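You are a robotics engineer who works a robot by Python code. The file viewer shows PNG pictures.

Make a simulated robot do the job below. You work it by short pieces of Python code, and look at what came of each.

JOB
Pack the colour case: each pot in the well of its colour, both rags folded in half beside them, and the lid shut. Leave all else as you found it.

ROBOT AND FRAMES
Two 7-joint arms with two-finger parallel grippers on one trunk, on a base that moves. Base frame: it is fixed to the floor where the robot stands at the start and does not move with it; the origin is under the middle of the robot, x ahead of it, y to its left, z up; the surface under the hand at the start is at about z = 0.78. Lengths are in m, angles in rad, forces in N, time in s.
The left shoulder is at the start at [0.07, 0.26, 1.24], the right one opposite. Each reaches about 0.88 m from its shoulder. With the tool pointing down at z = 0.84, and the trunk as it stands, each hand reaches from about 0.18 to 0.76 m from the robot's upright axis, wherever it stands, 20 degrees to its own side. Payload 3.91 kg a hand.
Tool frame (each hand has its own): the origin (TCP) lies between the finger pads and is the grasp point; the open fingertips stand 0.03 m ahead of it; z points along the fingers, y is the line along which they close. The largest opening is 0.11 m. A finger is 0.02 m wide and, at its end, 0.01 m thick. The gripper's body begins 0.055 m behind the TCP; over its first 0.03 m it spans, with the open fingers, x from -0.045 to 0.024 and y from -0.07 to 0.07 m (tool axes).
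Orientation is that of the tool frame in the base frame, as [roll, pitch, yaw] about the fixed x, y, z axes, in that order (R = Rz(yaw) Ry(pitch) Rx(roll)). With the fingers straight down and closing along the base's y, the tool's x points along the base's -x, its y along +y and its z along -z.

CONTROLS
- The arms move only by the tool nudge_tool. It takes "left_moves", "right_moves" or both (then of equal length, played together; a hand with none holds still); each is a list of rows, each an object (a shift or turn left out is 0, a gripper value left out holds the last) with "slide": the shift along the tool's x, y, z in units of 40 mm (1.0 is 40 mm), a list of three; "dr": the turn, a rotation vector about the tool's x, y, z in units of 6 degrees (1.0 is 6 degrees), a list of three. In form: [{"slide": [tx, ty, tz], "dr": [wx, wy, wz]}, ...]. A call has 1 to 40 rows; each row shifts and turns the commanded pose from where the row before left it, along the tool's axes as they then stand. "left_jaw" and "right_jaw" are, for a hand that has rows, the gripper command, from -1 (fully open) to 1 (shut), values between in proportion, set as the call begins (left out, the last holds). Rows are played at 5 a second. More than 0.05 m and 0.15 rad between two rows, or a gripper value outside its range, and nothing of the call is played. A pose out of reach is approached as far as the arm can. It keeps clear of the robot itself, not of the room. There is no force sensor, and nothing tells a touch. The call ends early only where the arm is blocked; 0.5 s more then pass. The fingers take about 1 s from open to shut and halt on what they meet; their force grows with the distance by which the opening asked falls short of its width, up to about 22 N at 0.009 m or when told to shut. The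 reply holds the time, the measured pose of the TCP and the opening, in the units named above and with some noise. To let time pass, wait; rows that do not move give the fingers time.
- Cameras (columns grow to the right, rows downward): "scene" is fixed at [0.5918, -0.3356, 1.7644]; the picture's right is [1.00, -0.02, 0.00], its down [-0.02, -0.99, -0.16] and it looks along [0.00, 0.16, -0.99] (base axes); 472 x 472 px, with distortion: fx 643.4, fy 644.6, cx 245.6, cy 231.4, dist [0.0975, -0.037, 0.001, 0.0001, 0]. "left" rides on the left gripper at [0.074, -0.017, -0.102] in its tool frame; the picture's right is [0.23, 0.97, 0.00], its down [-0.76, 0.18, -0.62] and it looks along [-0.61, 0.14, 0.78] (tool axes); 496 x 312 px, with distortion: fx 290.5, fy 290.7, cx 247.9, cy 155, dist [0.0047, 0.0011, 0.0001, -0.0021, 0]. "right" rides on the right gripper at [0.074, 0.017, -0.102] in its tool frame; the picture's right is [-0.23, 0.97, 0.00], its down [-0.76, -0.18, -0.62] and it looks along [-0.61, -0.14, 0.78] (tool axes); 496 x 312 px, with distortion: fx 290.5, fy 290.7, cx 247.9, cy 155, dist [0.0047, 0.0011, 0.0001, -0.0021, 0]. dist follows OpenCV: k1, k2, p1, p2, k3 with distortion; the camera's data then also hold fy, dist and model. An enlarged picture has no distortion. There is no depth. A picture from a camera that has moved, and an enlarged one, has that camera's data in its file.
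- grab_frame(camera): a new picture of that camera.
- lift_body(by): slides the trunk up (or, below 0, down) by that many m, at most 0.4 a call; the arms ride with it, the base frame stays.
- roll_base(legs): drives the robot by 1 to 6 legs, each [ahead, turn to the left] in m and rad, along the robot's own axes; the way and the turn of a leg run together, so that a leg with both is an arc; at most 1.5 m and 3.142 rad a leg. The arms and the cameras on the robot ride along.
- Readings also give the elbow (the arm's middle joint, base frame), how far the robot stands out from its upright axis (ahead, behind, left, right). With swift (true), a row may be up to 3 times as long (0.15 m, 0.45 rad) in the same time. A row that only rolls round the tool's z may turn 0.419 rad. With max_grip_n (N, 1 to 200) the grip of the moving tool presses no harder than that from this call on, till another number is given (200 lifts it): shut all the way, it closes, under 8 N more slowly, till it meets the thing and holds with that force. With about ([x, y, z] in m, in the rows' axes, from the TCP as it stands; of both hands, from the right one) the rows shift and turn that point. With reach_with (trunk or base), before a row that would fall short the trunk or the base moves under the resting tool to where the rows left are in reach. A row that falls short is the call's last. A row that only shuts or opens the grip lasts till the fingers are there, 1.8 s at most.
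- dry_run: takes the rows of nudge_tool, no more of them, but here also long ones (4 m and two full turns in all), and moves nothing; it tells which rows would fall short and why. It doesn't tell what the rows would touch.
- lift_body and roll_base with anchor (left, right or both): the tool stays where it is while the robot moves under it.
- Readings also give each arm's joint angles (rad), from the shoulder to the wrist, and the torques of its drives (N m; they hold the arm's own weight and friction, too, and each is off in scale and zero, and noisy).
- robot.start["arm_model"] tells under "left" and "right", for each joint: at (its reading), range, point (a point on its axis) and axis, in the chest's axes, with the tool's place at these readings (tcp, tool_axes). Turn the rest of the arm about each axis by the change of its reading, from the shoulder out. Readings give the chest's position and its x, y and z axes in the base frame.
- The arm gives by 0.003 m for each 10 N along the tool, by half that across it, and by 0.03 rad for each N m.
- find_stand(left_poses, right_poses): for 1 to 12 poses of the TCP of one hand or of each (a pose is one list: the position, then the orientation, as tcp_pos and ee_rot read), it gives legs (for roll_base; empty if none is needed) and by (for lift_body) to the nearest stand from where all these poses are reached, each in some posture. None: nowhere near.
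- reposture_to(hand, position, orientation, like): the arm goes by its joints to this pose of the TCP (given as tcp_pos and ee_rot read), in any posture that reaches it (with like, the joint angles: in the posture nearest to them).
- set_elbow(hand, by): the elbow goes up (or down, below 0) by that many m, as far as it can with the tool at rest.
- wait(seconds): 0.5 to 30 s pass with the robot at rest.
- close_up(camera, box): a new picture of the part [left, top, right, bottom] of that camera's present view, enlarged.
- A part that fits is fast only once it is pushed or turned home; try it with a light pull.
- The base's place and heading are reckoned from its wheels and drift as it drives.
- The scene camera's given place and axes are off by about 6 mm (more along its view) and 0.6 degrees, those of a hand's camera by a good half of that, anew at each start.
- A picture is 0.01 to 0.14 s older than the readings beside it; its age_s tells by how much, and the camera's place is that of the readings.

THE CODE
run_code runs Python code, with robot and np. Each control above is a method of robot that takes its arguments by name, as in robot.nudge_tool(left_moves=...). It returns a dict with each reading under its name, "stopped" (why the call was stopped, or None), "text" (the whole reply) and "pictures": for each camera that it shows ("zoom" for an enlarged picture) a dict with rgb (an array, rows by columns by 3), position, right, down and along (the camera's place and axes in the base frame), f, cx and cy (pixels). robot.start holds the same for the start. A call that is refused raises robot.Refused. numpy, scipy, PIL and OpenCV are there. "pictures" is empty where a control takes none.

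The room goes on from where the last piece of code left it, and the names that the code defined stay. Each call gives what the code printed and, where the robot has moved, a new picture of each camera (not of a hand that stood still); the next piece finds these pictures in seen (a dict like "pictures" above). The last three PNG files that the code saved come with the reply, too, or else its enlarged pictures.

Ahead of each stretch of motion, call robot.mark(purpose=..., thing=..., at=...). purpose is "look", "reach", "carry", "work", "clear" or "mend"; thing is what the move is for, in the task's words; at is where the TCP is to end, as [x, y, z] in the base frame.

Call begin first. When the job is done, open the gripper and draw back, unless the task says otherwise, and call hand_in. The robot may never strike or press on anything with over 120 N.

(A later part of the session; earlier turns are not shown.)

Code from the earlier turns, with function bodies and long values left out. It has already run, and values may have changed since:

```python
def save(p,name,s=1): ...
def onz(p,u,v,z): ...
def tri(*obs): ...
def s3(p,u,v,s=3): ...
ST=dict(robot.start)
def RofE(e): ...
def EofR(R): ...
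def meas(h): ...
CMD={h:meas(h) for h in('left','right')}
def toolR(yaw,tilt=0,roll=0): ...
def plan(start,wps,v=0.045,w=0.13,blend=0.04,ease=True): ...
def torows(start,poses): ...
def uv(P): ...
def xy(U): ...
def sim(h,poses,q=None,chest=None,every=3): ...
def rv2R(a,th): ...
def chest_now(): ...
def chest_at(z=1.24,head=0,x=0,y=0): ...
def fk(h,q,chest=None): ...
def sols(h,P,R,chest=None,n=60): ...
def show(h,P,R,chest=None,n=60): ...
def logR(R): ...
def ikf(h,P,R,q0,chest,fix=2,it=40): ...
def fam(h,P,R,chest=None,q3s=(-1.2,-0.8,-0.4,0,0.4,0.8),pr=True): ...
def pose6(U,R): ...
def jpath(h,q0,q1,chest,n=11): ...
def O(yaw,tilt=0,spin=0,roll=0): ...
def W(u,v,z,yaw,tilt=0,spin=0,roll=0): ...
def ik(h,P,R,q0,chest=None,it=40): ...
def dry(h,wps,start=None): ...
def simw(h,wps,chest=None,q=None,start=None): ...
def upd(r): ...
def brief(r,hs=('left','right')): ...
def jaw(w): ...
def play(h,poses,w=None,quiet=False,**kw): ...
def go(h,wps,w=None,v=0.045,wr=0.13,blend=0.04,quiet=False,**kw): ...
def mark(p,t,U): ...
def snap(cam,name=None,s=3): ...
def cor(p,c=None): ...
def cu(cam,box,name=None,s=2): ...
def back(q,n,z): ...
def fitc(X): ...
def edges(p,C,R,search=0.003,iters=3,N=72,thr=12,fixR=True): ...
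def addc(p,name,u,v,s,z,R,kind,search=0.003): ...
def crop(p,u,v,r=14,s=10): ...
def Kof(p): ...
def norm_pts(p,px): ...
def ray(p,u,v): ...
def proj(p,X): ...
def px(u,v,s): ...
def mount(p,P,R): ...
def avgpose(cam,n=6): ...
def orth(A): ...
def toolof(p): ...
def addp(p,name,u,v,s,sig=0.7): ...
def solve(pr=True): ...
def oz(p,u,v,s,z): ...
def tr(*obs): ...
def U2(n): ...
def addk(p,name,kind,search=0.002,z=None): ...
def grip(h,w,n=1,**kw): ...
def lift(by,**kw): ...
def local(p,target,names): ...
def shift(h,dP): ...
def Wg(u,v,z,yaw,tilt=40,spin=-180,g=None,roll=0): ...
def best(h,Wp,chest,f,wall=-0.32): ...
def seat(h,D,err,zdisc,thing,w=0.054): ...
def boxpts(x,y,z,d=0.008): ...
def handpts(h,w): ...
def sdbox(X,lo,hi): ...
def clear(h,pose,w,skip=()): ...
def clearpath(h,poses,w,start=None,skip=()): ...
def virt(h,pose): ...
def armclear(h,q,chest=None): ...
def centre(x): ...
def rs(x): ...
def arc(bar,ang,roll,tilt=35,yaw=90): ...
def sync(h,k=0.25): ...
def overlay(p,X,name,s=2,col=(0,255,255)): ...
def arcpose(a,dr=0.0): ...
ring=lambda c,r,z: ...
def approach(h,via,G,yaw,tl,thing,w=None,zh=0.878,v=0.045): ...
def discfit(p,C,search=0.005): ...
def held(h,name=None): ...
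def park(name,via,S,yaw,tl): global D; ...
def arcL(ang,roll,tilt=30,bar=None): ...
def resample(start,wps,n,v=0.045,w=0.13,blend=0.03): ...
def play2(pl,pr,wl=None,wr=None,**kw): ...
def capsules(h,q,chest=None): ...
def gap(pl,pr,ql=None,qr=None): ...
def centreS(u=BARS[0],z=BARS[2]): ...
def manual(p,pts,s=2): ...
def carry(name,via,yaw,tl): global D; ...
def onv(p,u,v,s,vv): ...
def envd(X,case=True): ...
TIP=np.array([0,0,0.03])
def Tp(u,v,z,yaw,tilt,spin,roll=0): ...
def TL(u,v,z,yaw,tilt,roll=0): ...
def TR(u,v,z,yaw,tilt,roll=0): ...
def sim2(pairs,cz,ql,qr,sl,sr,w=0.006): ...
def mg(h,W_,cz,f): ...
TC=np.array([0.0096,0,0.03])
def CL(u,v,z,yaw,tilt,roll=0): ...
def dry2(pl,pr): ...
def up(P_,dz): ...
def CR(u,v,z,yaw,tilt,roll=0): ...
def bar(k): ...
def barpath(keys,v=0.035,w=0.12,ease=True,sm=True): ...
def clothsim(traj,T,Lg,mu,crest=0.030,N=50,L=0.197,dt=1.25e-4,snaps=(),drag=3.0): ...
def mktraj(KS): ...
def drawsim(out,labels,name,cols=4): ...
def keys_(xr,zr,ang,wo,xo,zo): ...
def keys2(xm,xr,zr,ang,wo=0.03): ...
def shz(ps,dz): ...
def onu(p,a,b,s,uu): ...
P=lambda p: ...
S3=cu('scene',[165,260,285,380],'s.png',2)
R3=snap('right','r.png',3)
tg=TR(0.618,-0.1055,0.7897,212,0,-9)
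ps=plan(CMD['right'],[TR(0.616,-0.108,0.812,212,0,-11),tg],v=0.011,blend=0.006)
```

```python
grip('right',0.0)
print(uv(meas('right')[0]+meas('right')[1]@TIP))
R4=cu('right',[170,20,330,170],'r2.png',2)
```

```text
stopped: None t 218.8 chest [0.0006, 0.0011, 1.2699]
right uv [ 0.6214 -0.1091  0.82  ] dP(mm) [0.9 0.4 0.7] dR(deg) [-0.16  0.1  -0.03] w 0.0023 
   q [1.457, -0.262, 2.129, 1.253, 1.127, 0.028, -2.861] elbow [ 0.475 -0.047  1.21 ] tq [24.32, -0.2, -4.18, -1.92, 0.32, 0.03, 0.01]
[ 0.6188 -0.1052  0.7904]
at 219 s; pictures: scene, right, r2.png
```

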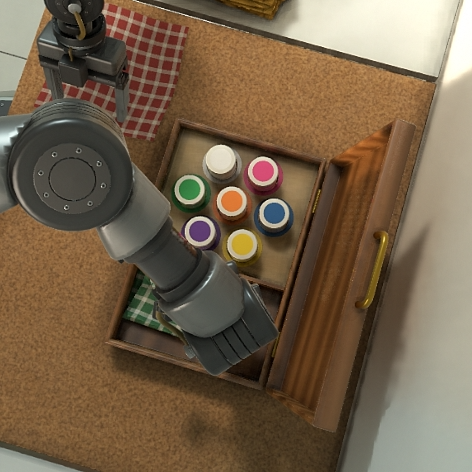

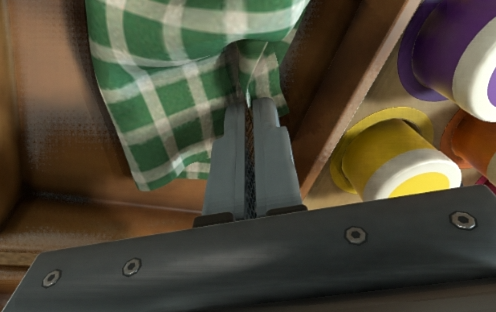

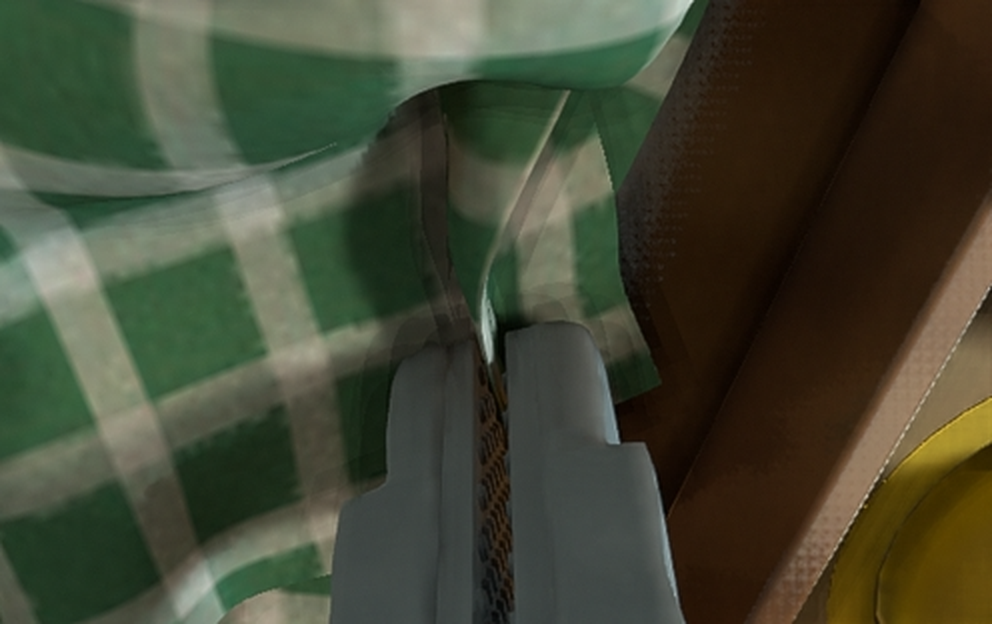

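```python
sync('right'); sync('left')
hovL2=CL(0.512,-0.122,0.838,0,35,-17)
plh=plan(CMD['left'],[CL(0.38,0.05,0.87,-60,30,-8),CL(0.485,-0.095,0.872,-12,35,-18),hovL2],v=0.042)
wpR=[TR(0.630,-0.115,0.808,206,0,-12),TR(0.668,-0.130,0.820,180,-5,-26)]
pr_=plan(CMD['right'],wpR,v=0.012,w=0.10); pr_=pr_+[pr_[-1]]*(len(plh)-len(pr_))
print(len(plh),len(pr_),dry2(plh,pr_)[:300],gap(plh,pr_)[0]); print(clearpath('right',pr_,0.003)); print(clearpath('left',plh,0.05))
for rl in(-17,-14,-20):
  for tl in(35,30):
    tgL=CL(0.508,-0.124,0.794,0,tl,rl); print(tl,rl,dry('left',plh+plan(hovL2,[tgL],v=0.02))[:120],clear('left',tgL,0.03))
```

```text
14 14 every row is in reach [0.22 0.22 0.22 0.22 0.21 0.2  0.19 0.17 0.14 0.12 0.1  0.08 0.07 0.06]
{'lid': (10, 'body', 4), 'back': (123, 'wrist', 3), 'right': (109, 'wrist', 8), 'table': (7, 'tip', 0), 'case': (12, 'tip', 0), 'pots': (37, 'finger', 0), 'shelf': (216, 'wrist', 8)}
{'lid': (178, 'tip', 13), 'back': (312, 'tip', 13), 'right': (238, 'body', 13), 'table': (34, 'tip', 0), 'case': (12, 'tip', 13), 'pots': (33, 'tip', 12), 'shelf': (196, 'body', 13)}
35 -17 left hand would fall short: row 18 (row 18: the arm would meet the robot's body; short by 0.006 m and 0.0 rad; the last  {'lid': (182, 'tip'), 'back': (316, 'tip'), 'right': (236, 'body'), 'table': (3, 'tip'), 'case': (1, 'finger'), 'pots': (41, 'body'), 'shelf': (206, 'body')}
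30 -17 left hand would fall short: row 17, 18 (row 17: the arm would meet the robot's body; short by 0.012 m and 0.017 rad; no  {'lid': (181, 'tip'), 'back': (315, 'tip'), 'right': (237, 'body'), 'table': (3, 'tip'), 'case': (5, 'finger'), 'pots': (37, 'body'), 'shelf': (207, 'body')}
35 -14 left hand would fall short: row 16, 17, 18 (row 16: the arm would meet the robot's body; short by 0.007 m and 0.0 rad; n {'lid': (182, 'tip'), 'back': (316, 'tip'), 'right': (232, 'body'), 'table': (4, 'tip'), 'case': (3, 'finger'), 'pots': (45, 'body'), 'shelf': (197, 'wrist')}
30 -14 left hand would fall short: row 16, 17, 18 (row 16: the arm would meet the robot's body; short by 0.01 m and 0.017 rad;  {'lid': (181, 'tip'), 'back': (315, 'tip'), 'right': (233, 'body'), 'table': (4, 'tip'), 'case': (6, 'finger'), 'pots': (41, 'body'), 'shelf': (199, 'wrist')}
35 -20 every row is in reach {'lid': (182, 'tip'), 'back': (316, 'tip'), 'right': (240, 'body'), 'table': (2, 'tip'), 'case': (0, 'finger'), 'pots': (38, 'body'), 'shelf': (212, 'body')}
30 -20 every row is in reach {'lid': (181, 'tip'), 'back': (315, 'tip'), 'right': (241, 'body'), 'table': (2, 'tip'), 'case': (3, 'finger'), 'pots': (32, 'body'), 'shelf': (213, 'body')}
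at 219 s; pictures: scene
```

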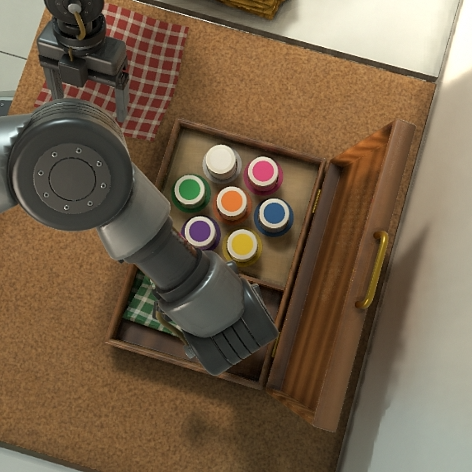

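```python
hovL2=CL(0.515,-0.120,0.842,0,32,-20)
plh=plan(CMD['left'],[CL(0.38,0.05,0.87,-60,30,-8),CL(0.485,-0.095,0.872,-12,33,-18),hovL2],v=0.042)
wpR=[TR(0.630,-0.115,0.810,204,-2,-12),TR(0.668,-0.130,0.820,180,-6,-26)]
pr_=plan(CMD['right'],wpR,v=0.012,w=0.10); pr_=pr_+[pr_[-1]]*(len(plh)-len(pr_))
print(gap(plh,pr_)[0].min(),clearpath('right',pr_,0.003)['lid'])
mark('mend','green rag',[0.668,-0.14,0.847])
play2(plh,pr_,wl=0.034)
Lh=snap('left','l.png',3); S3=cu('scene',[110,230,290,390],'s.png',2); R3=snap('right','r.png',2)
```

```text
0.05 (12, 'body', 7)
stopped: None t 222.1 chest [0.0002, 0.0004, 1.2628]
left uv [ 0.5058 -0.1085  0.87  ] dP(mm) [-1.4  1.  -0.7] dR(deg) [-0.11 -0.24 -0.02] w 0.0345 
   q [1.065, -0.321, -1.6, 1.255, -0.827, -0.85, 2.478] elbow [0.323 0.22  1.089] tq [17.11, -7.08, 7.59, 3.42, 1.23, 0.05, 0.05]
right uv [ 0.6624 -0.1428  0.848 ] dP(mm) [-2.5  0.3  1.2] dR(deg) [-0.03 -0.28  0.11] w 0.0022 
   q [1.525, -0.042, 2.227, 1.295, 1.241, -0.213, -2.567] elbow [ 0.51  -0.121  1.226] tq [26.38, -0.75, -4.09, -2.35, 0.7, -0.36, 0.1]
at 222 s; pictures: scene, right, left, l.png, s.png, r.png
```

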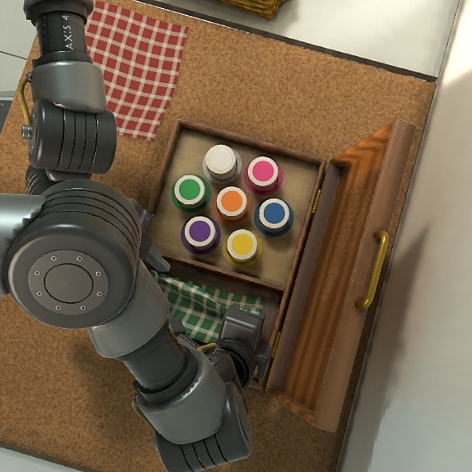

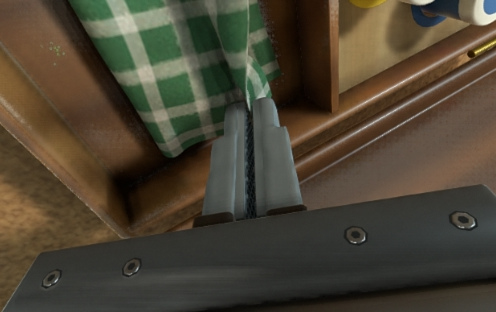

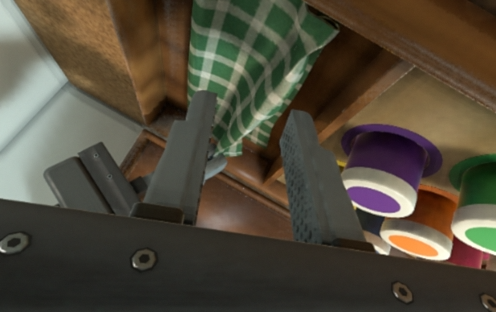

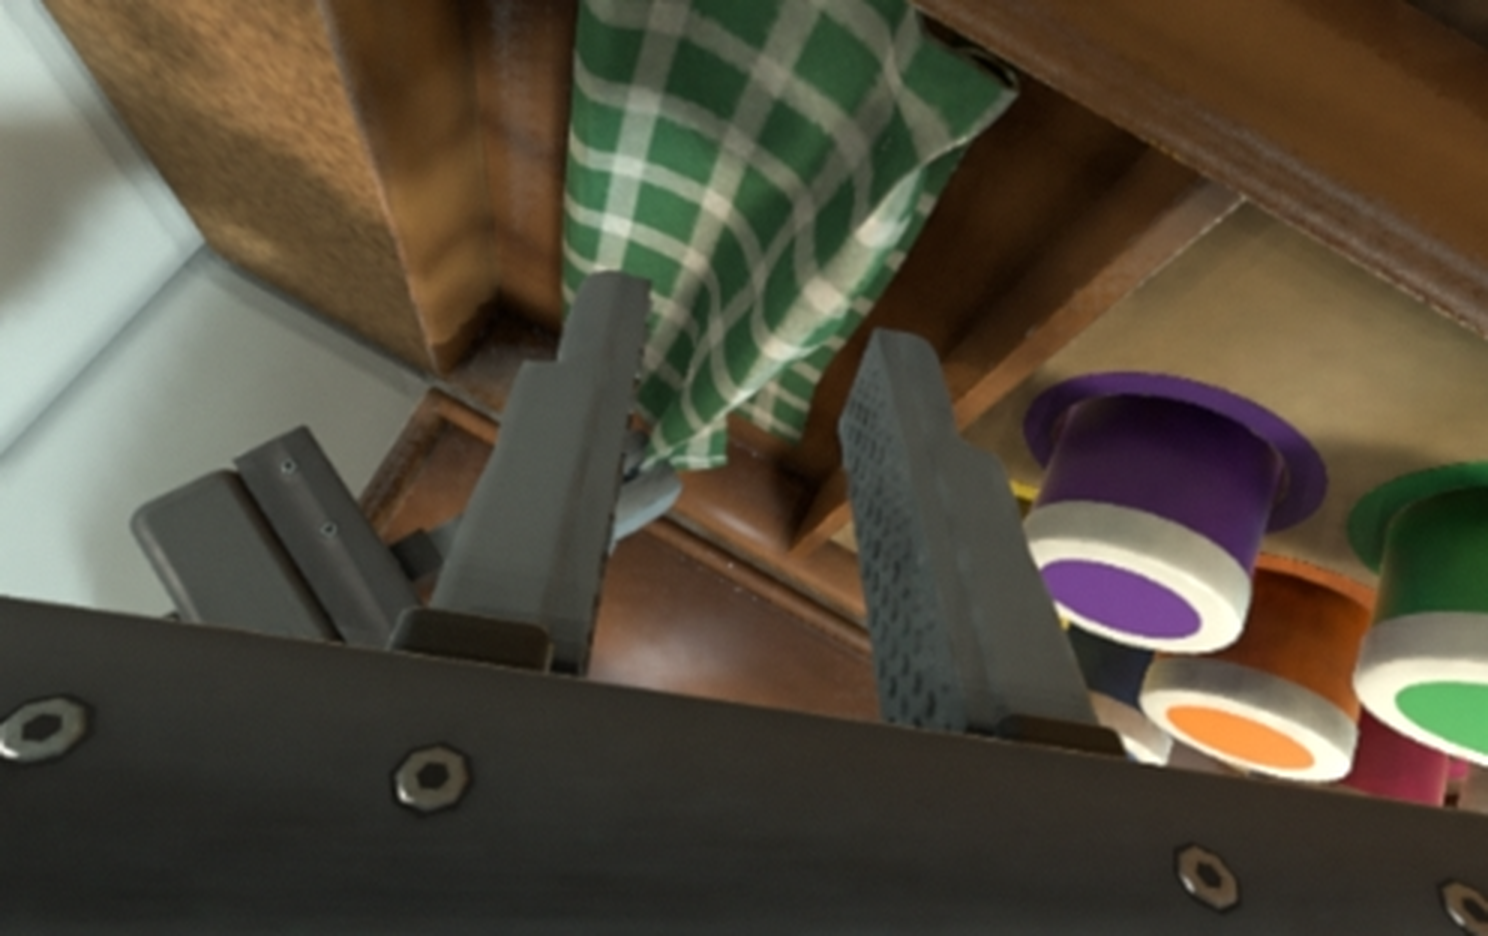

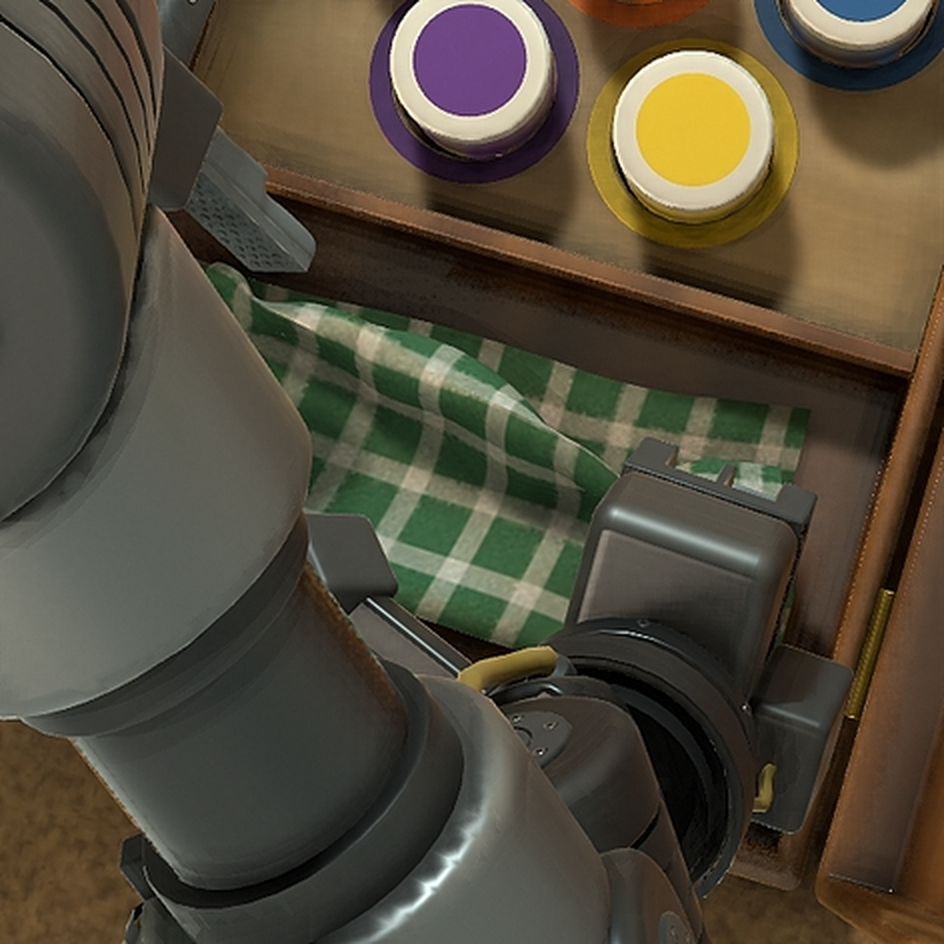

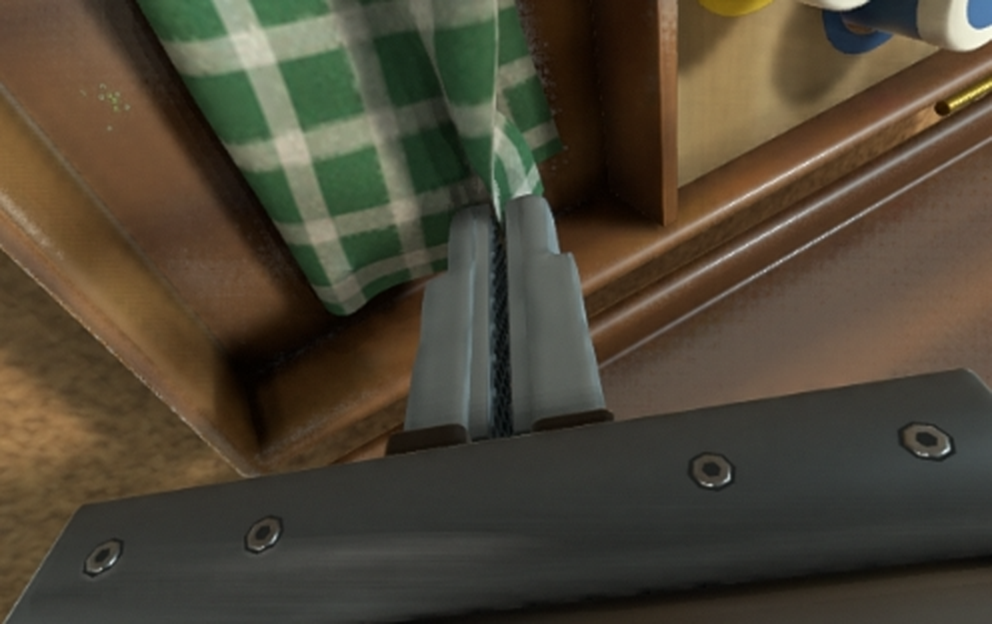

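```python
S4=cu('scene',[135,255,235,355],'s.png',2); L4=cu('left',[230,0,360,130],'l.png',3)
for nm,a,b in (('end',(1015,90),(215,265)),('x1',(935,135),(243,300)),('x2',(875,228),(308,318)),('x3',(822,300),(372,335)),('x4',(782,345),(447,355))):
    print(nm,tr((Lh,*a,3),(S3,*b,2)))
print('free',oz(S3,808,410,2,0.79),oz(S3,560,365,2,0.79),oz(S3,270,285,2,0.79),'apex',oz(Lh,580,0,3,0.797),oz(R3,335,312,2,0.797))
```

```text
end (array([ 0.4951, -0.1006,  0.796 ]), [0.0009, 0.0009])
x1 (array([ 0.5066, -0.108 ,  0.8005]), [0.001, 0.001])
x2 (array([ 0.527 , -0.1085,  0.8069]), [0.0005, 0.0005])
x3 (array([ 0.5466, -0.1095,  0.8134]), [0.0006, 0.0006])
x4 (array([ 0.5687, -0.1107,  0.8148]), [0.0023, 0.0023])
free [ 0.6706 -0.0938  0.79  ] [ 0.5984 -0.1012  0.79  ] [ 0.5111 -0.1023  0.79  ] apex [ 0.5244 -0.1769  0.797 ] [ 0.6827 -0.1798  0.797 ]
at 222 s; pictures: s.png, l.png
```

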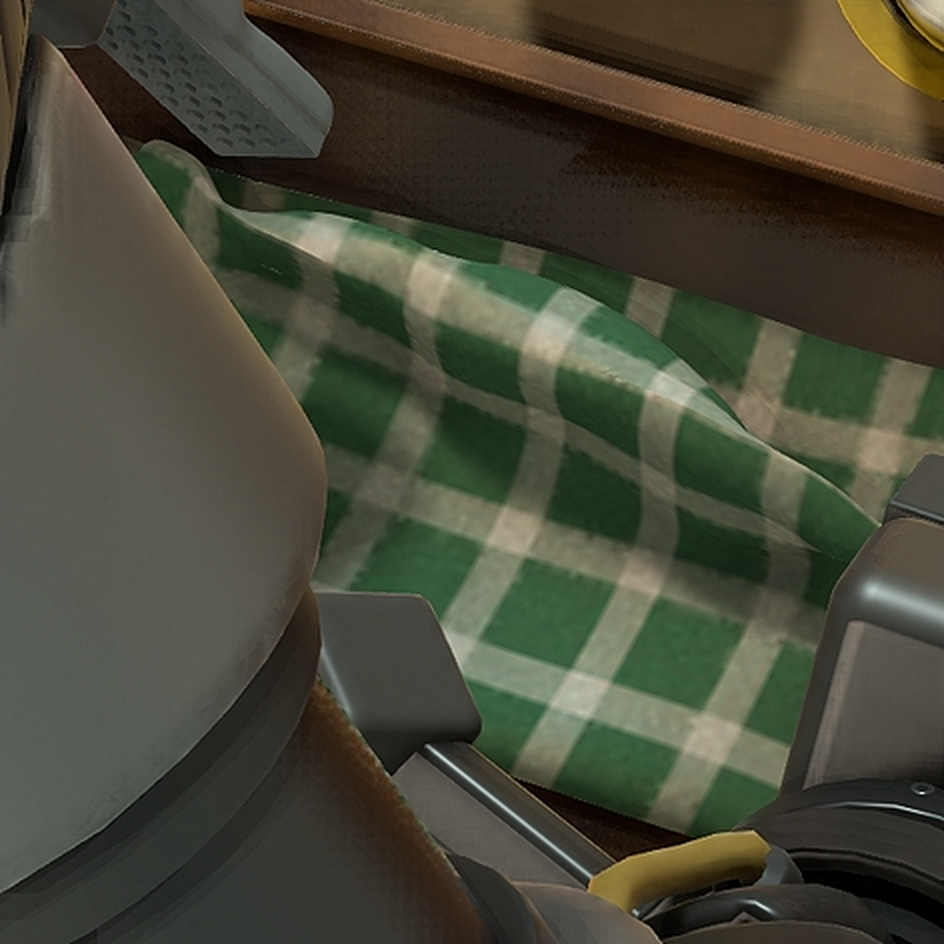

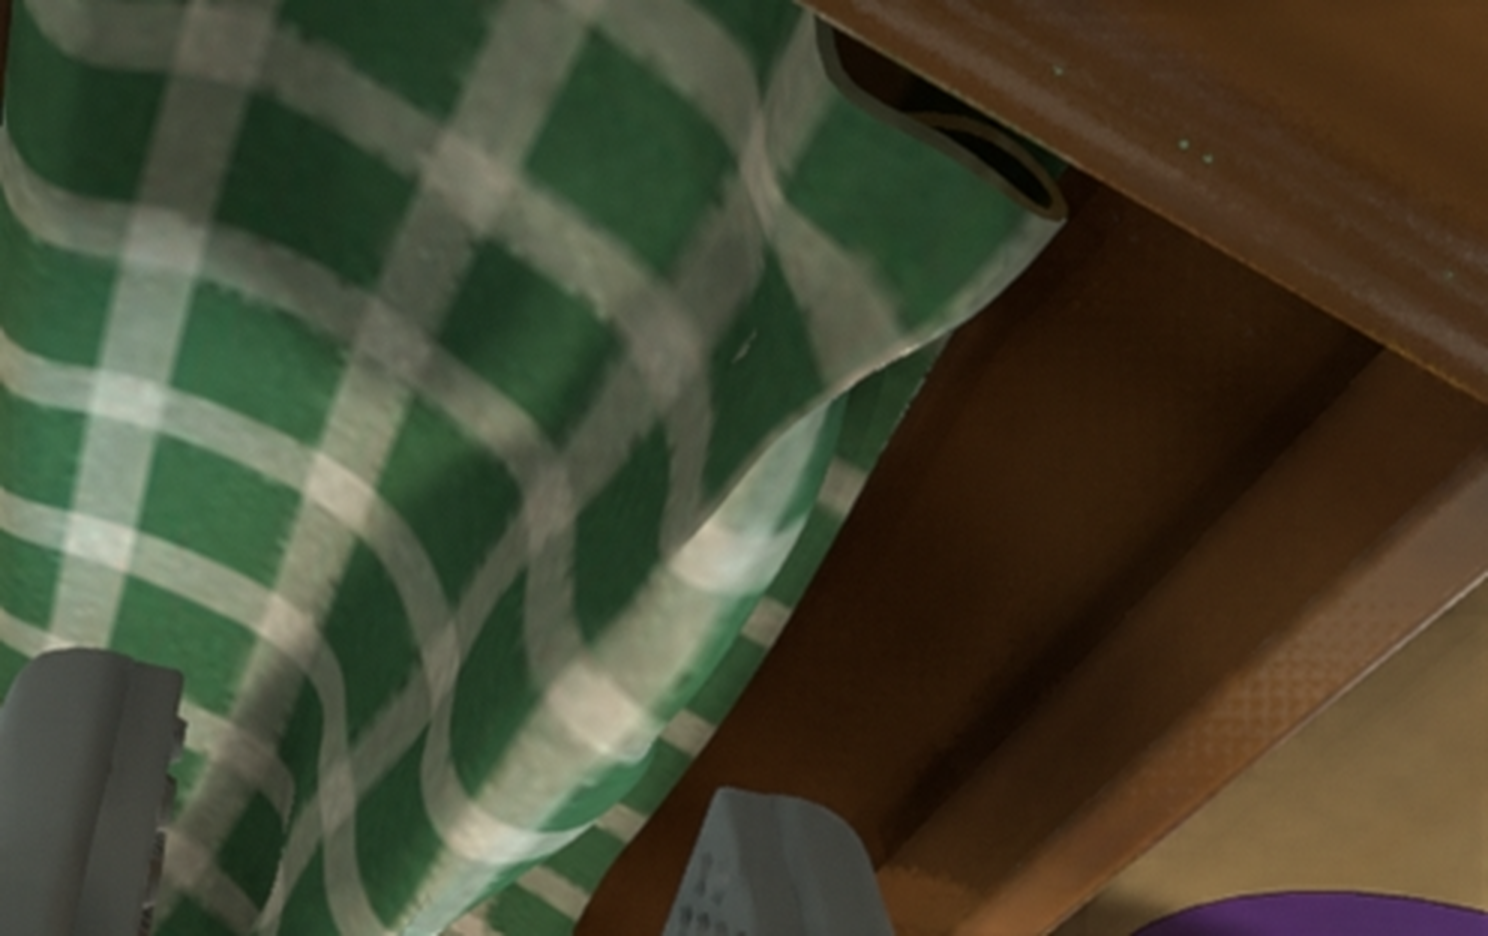

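```python
sync('left')
for v_,w_,rl,tl in((-0.116,0.028,-20,32),(-0.117,0.024,-18,32),(-0.117,0.024,-16,34),(-0.117,0.024,-14,36),(-0.118,0.022,-16,32)):
    tgL=CL(0.524,v_,0.7955,0,tl,rl); ps=plan(CMD['left'],[CL(0.522,v_+0.006,0.815,0,tl,rl),tgL],v=0.014,blend=0.005)
    print(v_,w_,rl,tl,dry('left',ps)[:90],clear('left',tgL,w_)['case'],clearpath('left',ps,w_)['case'],gap(ps,[CMD['right']]*len(ps))[0].min())
```

```text
-0.116 0.028 -20 32 every row is in reach (-3, 'finger') (-3, 'finger', 4) 0.06
-0.117 0.024 -18 32 every row is in reach (1, 'finger') (1, 'finger', 3) 0.06
-0.117 0.024 -16 34 left hand would fall short: row 4, 5 (row 4: the arm would meet the robot's body; short by (2, 'finger') (2, 'finger', 3) 0.06
-0.117 0.024 -14 36 left hand would fall short: row 4, 5 (row 4: the arm would meet the robot's body; short by (3, 'finger') (3, 'finger', 3) 0.06
-0.118 0.022 -16 32 left hand would fall short: row 4, 5 (row 4: the arm would meet the robot's body; short by (4, 'finger') (4, 'finger', 3) 0.05
at 222 s; pictures: scene
```

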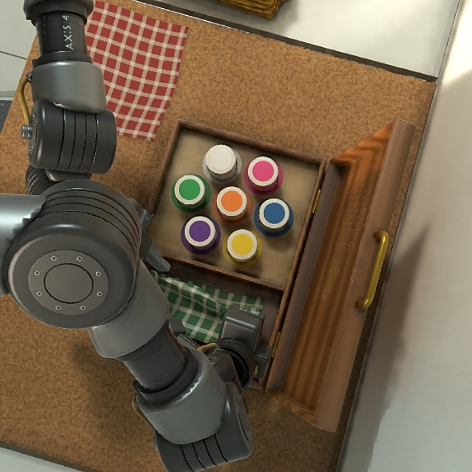

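```python
tgL=CL(0.524,-0.1172,0.7955,0,32,-18.5)
pre=(tgL[0]-tgL[1][:,2]*0.026+xy([0.003,-0.001,0]),tgL[1])
ps=plan(CMD['left'],[pre,tgL],v=0.011,blend=0.005); ps=[CMD['left']]+ps
print(len(ps),dry('left',ps),clearpath('left',ps,0.025))
mark('mend','green rag',[0.516,-0.107,0.824])
play('left',ps,w=0.025)
print(uv(meas('left')[0]+meas('left')[1]@TC))
L4=cu('left',[180,30,350,170],'l.png',2); S4=cu('scene',[135,245,235,345],'s.png',2)
```

```text
7 every row is in reach {'lid': (165, 'tip', 6), 'back': (299, 'tip', 6), 'right': (245, 'body', 6), 'table': (5, 'tip', 6), 'case': (0, 'finger', 5), 'pots': (29, 'body', 6), 'shelf': (207, 'body', 0)}
stopped: None t 224.1 chest [0.0002, 0.0002, 1.2632]
left uv [ 0.5161 -0.11    0.8269] dP(mm) [-0.2 -2.5  2.4] dR(deg) [-0.07 -0.1   0.01] w 0.0253 
   q [1.035, -0.361, -1.709, 1.1, -0.679, -0.771, 2.382] elbow [0.318 0.203 1.084] tq [16.17, -7.16, 6.87, 3.57, 1.22, 0.04, 0.15]
[ 0.5239 -0.1197  0.798 ]
at 224 s; pictures: scene, left, l.png, s.png
```

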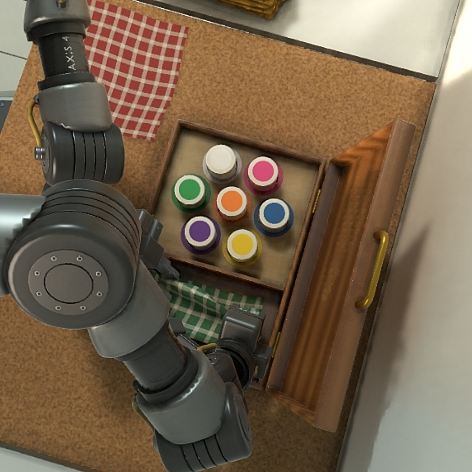

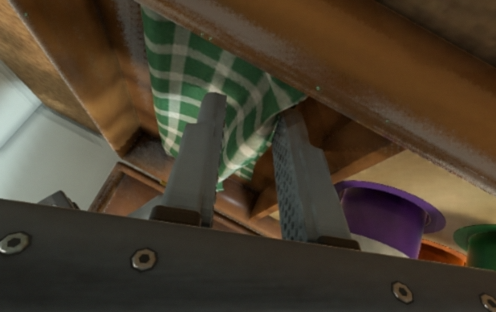

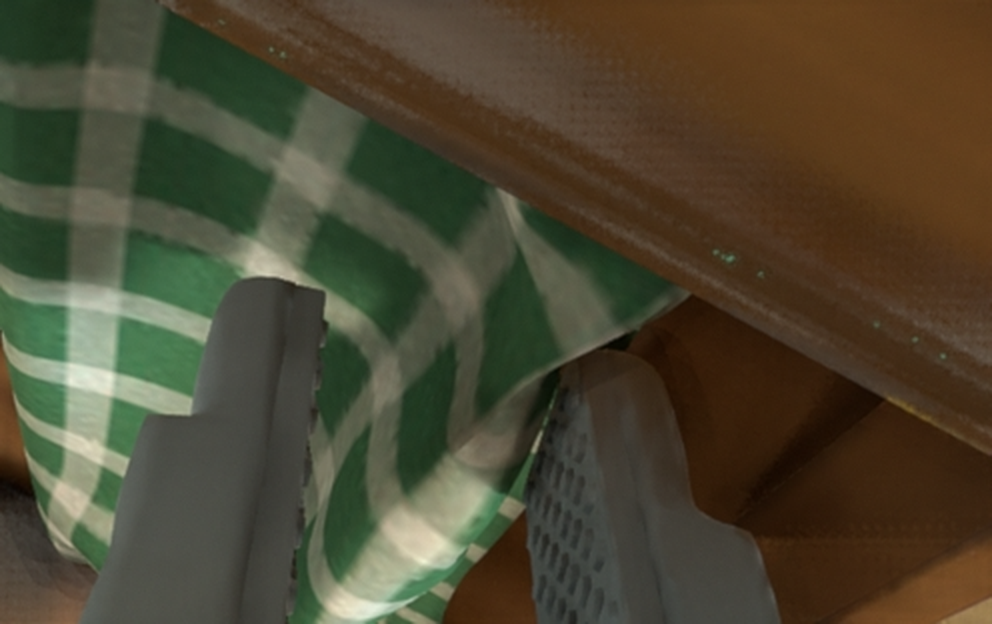

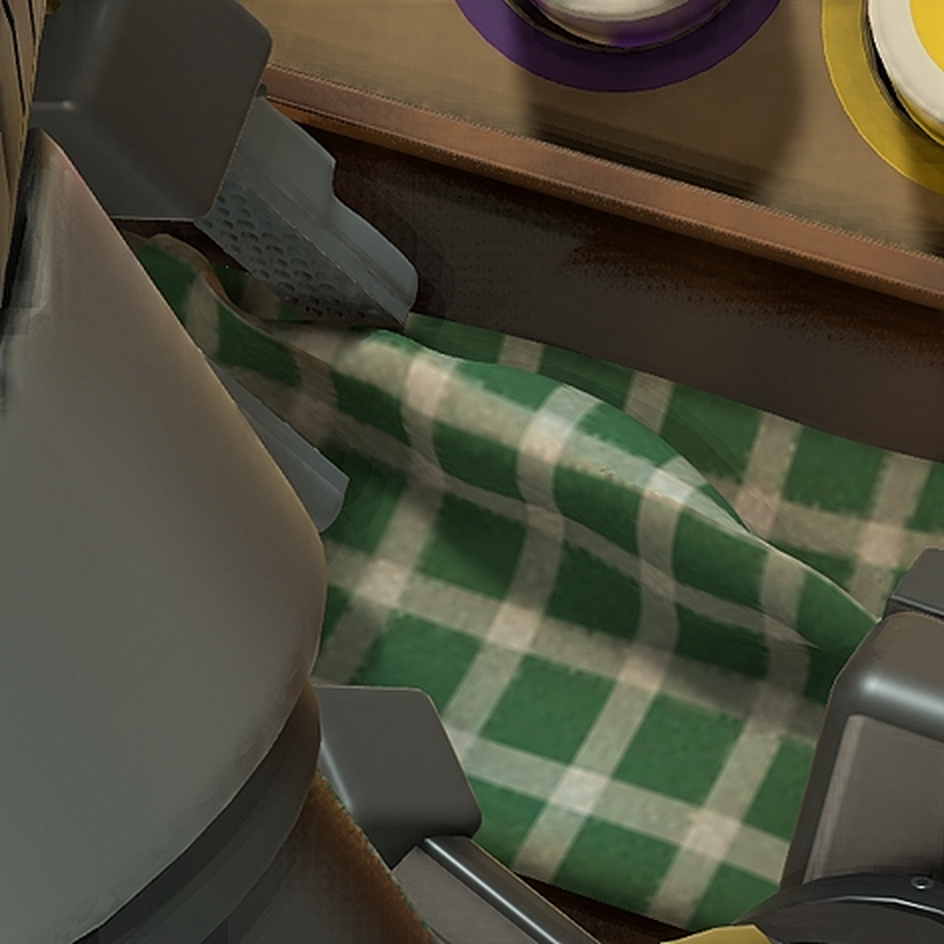

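```python
r=upd(robot.nudge_tool(left_moves=torows(CMD['left'],[shift('left',[0,0,-0.0015])]),left_jaw=jaw(0.0))); CMD['left']=shift('left',[0,0,-0.0015]); 
brief(r,('left',))
if ST['left_grip_width']>0.008: grip('left',0.0)
print(uv(meas('left')[0]+meas('left')[1]@TC),uv(meas('right')[0]+meas('right')[1]@TIP))
L4=cu('left',[180,30,350,170],'l.png',2); S4=cu('scene',[135,245,235,345],'s.png',2)
```

```text
stopped: None t 224.9 chest [0.0002, 0.0002, 1.2632]
left uv [ 0.5168 -0.1081  0.8257] dP(mm) [ 0.6 -0.6  2.7] dR(deg) [-0.07 -0.1   0.01] w 0.0026 
   q [1.035, -0.358, -1.71, 1.098, -0.675, -0.768, 2.379] elbow [0.317 0.202 1.081] tq [15.98, -7.1, 7.44, 2.98, 1.11, 0.16, 0.12]
[ 0.5246 -0.1178  0.7968] [ 0.6657 -0.1299  0.8212]
at 225 s; pictures: scene, left, l.png, s.png
```

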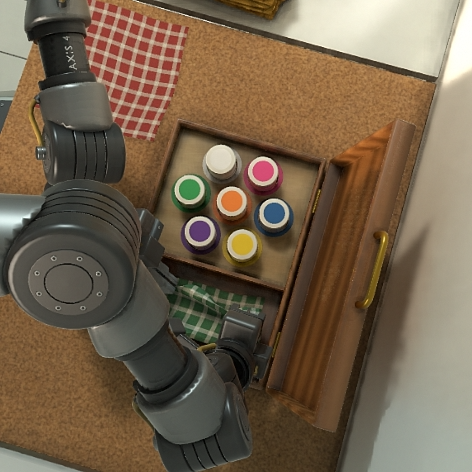

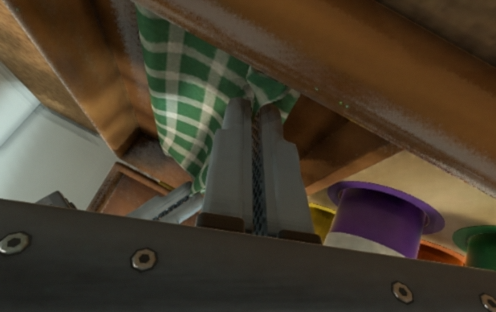

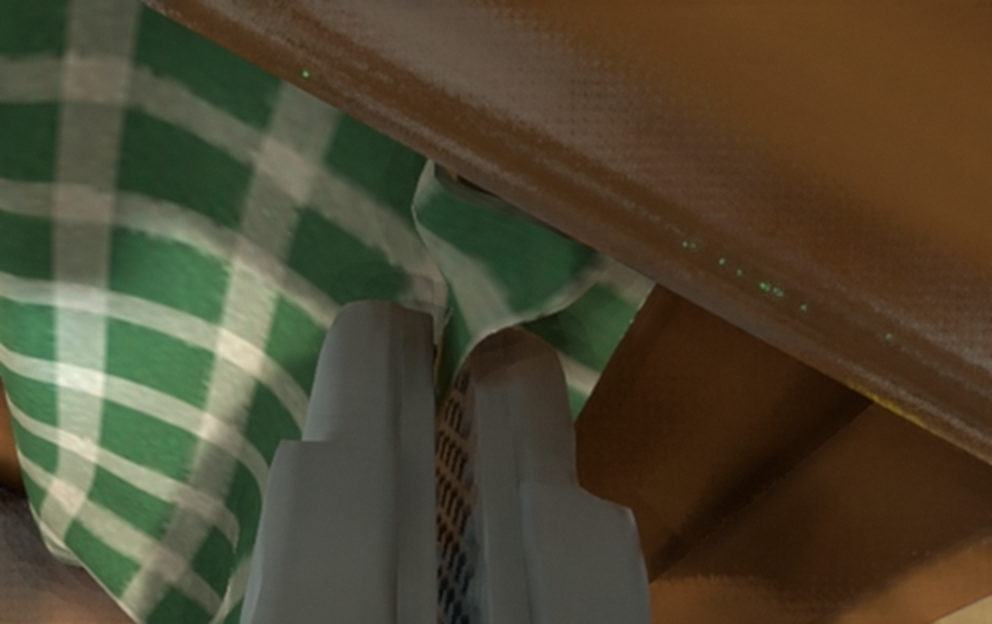

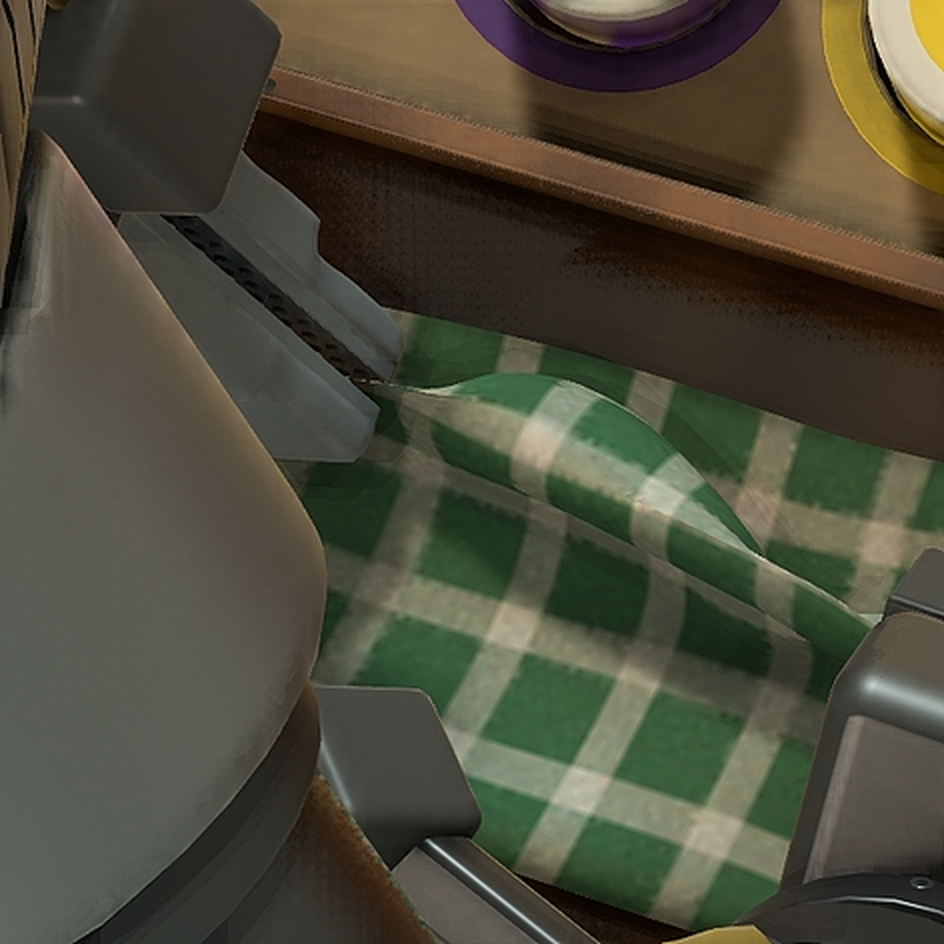

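```python
sync('left'); sync('right')
SP=0.145
def both(keys,v=0.03,w=0.12):
    "from the present commanded poses through bar keys"
    A=[bar(k) for k in keys]; pl_=plan(CMD['left'],[a[0] for a in A],v=v,w=w); pr_=plan(CMD['right'],[a[1] for a in A],v=v,w=w); n=max(len(pl_),len(pr_))
    return resample(CMD['left'],[a[0] for a in A],n,v,w),resample(CMD['right'],[a[1] for a in A],n,v,w)
m0=[0.596,-0.135,0.835,90,0,33,-22,-5,-22]
for lr,rr in((-40,-10),(-45,-10)):
    m1=[0.596,-0.165,0.90,90,0,35,-33,-4,-14]; m2=[0.596,-0.190,0.960,90,0,36,lr,-3,rr]
    a=both([m0],v=0.02); b=barpath([m0,m1,m2],v=0.03)
    m3=[0.596,-0.172,0.935,90,0,36,-36,-3,-8]; m4=[0.596,-0.108,0.872,90,0,35,-20,-3,-10]
    m5=[0.596,-0.135,0.845,90,0,34,-23,-4,-4]
    for l6,r6,z6 in((-27,4,0.803),(-30,4,0.806),(-33,4,0.81)):
        m6=[0.596,-0.155,z6,90,0,32,l6,-5,r6]
        c_=barpath([m2,m3,m4],v=0.02); d_=barpath([m4,m5,m6],v=0.02)
        PL=a[0]+b[0]+c_[0]+d_[0]; PR=a[1]+b[1]+c_[1]+d_[1]
        print(lr,l6,[len(x[0]) for x in(a,b,c_,d_)],dry2(PL,PR)[:230],clear('left',d_[0][-1],0.016),clear('right',d_[1][-1],0.016)['lid'],gap(PL,PR)[0].min())
```

```text
-40 -27 [3, 6, 8, 6] left hand would fall short: row 23 (row 23: the arm would meet the robot's body; short by 0.009 m and 0.017 rad; the last pose is in reach with the trunk moved by -0.05 m; with reach_with the robot looks for a place from which the {'lid': (165, 'tip'), 'back': (300, 'tip'), 'right': (220, 'body'), 'table': (10, 'tip'), 'case': (9, 'body'), 'pots': (28, 'body'), 'shelf': (198, 'body')} (13, 'body') 0.03
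-40 -30 [3, 6, 8, 6] every row is in reach {'lid': (165, 'tip'), 'back': (300, 'tip'), 'right': (224, 'body'), 'table': (12, 'tip'), 'case': (8, 'body'), 'pots': (25, 'body'), 'shelf': (203, 'body')} (14, 'body') 0.03
-40 -33 [3, 6, 8, 5] every row is in reach {'lid': (165, 'tip'), 'back': (300, 'tip'), 'right': (228, 'tip'), 'table': (15, 'tip'), 'case': (7, 'body'), 'pots': (23, 'body'), 'shelf': (207, 'body')} (15, 'body') 0.03
-45 -27 [3, 6, 8, 6] left hand would fall short: row 22, 23 (row 22: the arm would meet the robot's body; short by 0.004 m and 0.0 rad; the last pose is in reach with the trunk moved by -0.05 m; with reach_with the robot looks for a place from which t {'lid': (165, 'tip'), 'back': (300, 'tip'), 'right': (220, 'body'), 'table': (10, 'tip'), 'case': (9, 'body'), 'pots': (28, 'body'), 'shelf': (198, 'body')} (13, 'body') 0.03
-45 -30 [3, 6, 8, 6] every row is in reach {'lid': (165, 'tip'), 'back': (300, 'tip'), 'right': (224, 'body'), 'table': (12, 'tip'), 'case': (8, 'body'), 'pots': (25, 'body'), 'shelf': (203, 'body')} (14, 'body') 0.03
-45 -33 [3, 6, 8, 5] every row is in reach {'lid': (165, 'tip'), 'back': (300, 'tip'), 'right': (228, 'tip'), 'table': (15, 'tip'), 'case': (7, 'body'), 'pots': (23, 'body'), 'shelf': (207, 'body')} (15, 'body') 0.03
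at 225 s; pictures: scene
```

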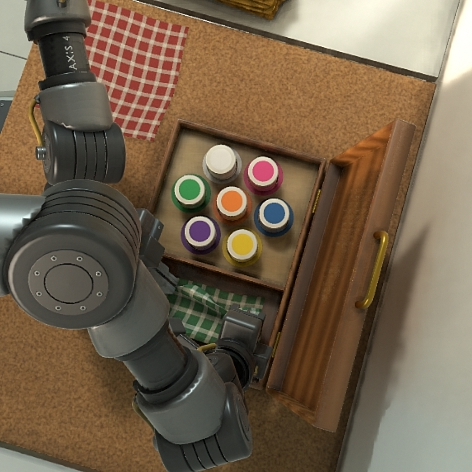

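```python
m1=[0.596,-0.165,0.90,90,0,35,-33,-4,-14]; m2=[0.596,-0.190,0.960,90,0,36,-40,-3,-10]
pl,pr=both([m0,m1,m2],v=0.022)
print(len(pl),gap(pl,pr)[0].min(),clearpath('right',pr,0.003),clearpath('left',pl,0.003))
print(np.round([np.linalg.norm(a[0]+a[1]@TC-b[0]-b[1]@TIP) for a,b in zip(pl,pr)],4))
mark('mend','green rag',[0.596,-0.19,0.99])
play2(pl,pr)
Lh=snap('left','l.png',3); R3=snap('right','r.png',2); S3=cu('scene',[110,230,290,410],'s.png',2)
```

```text
9 0.06 {'lid': (15, 'body', 0), 'back': (118, 'wrist', 8), 'right': (107, 'wrist', 8), 'table': (36, 'tip', 0), 'case': (17, 'tip', 0), 'pots': (74, 'tip', 0), 'shelf': (213, 'wrist', 0)} {'lid': (165, 'tip', 0), 'back': (299, 'tip', 0), 'right': (200, 'tip', 8), 'table': (14, 'tip', 0), 'case': (16, 'finger', 0), 'pots': (34, 'body', 0), 'shelf': (157, 'cam', 8)}
[0.1453 0.1465 0.1462 0.1459 0.1455 0.1453 0.1451 0.145  0.145 ]
stopped: None t 227.2 chest [0.0005, 0.0004, 1.2632]
left uv [ 0.5146 -0.1713  0.9798] dP(mm) [ 1.  -0.5 -2.1] dR(deg) [ 0.05  0.03 -0.14] w 0.0026 
   q [1.115, -0.332, -1.477, 1.384, -0.663, -0.822, 2.536] elbow [0.333 0.219 1.112] tq [15.89, -6.47, 7.62, 3.88, 1.58, 0.5, 0.07]
right uv [ 0.6667 -0.198   0.9881] dP(mm) [-0.2 -2.8 -2.4] dR(deg) [-0.18  0.09  0.04] w 0.0022 
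   q [1.806, -0.134, 2.059, 1.494, 1.257, 0.136, -2.595] elbow [ 0.491 -0.092  1.336] tq [25.87, -0.73, -5.25, -3.58, 0.22, -0.23, 0.09]
at 229 s; pictures: scene, right, left, l.png, r.png, s.png
```

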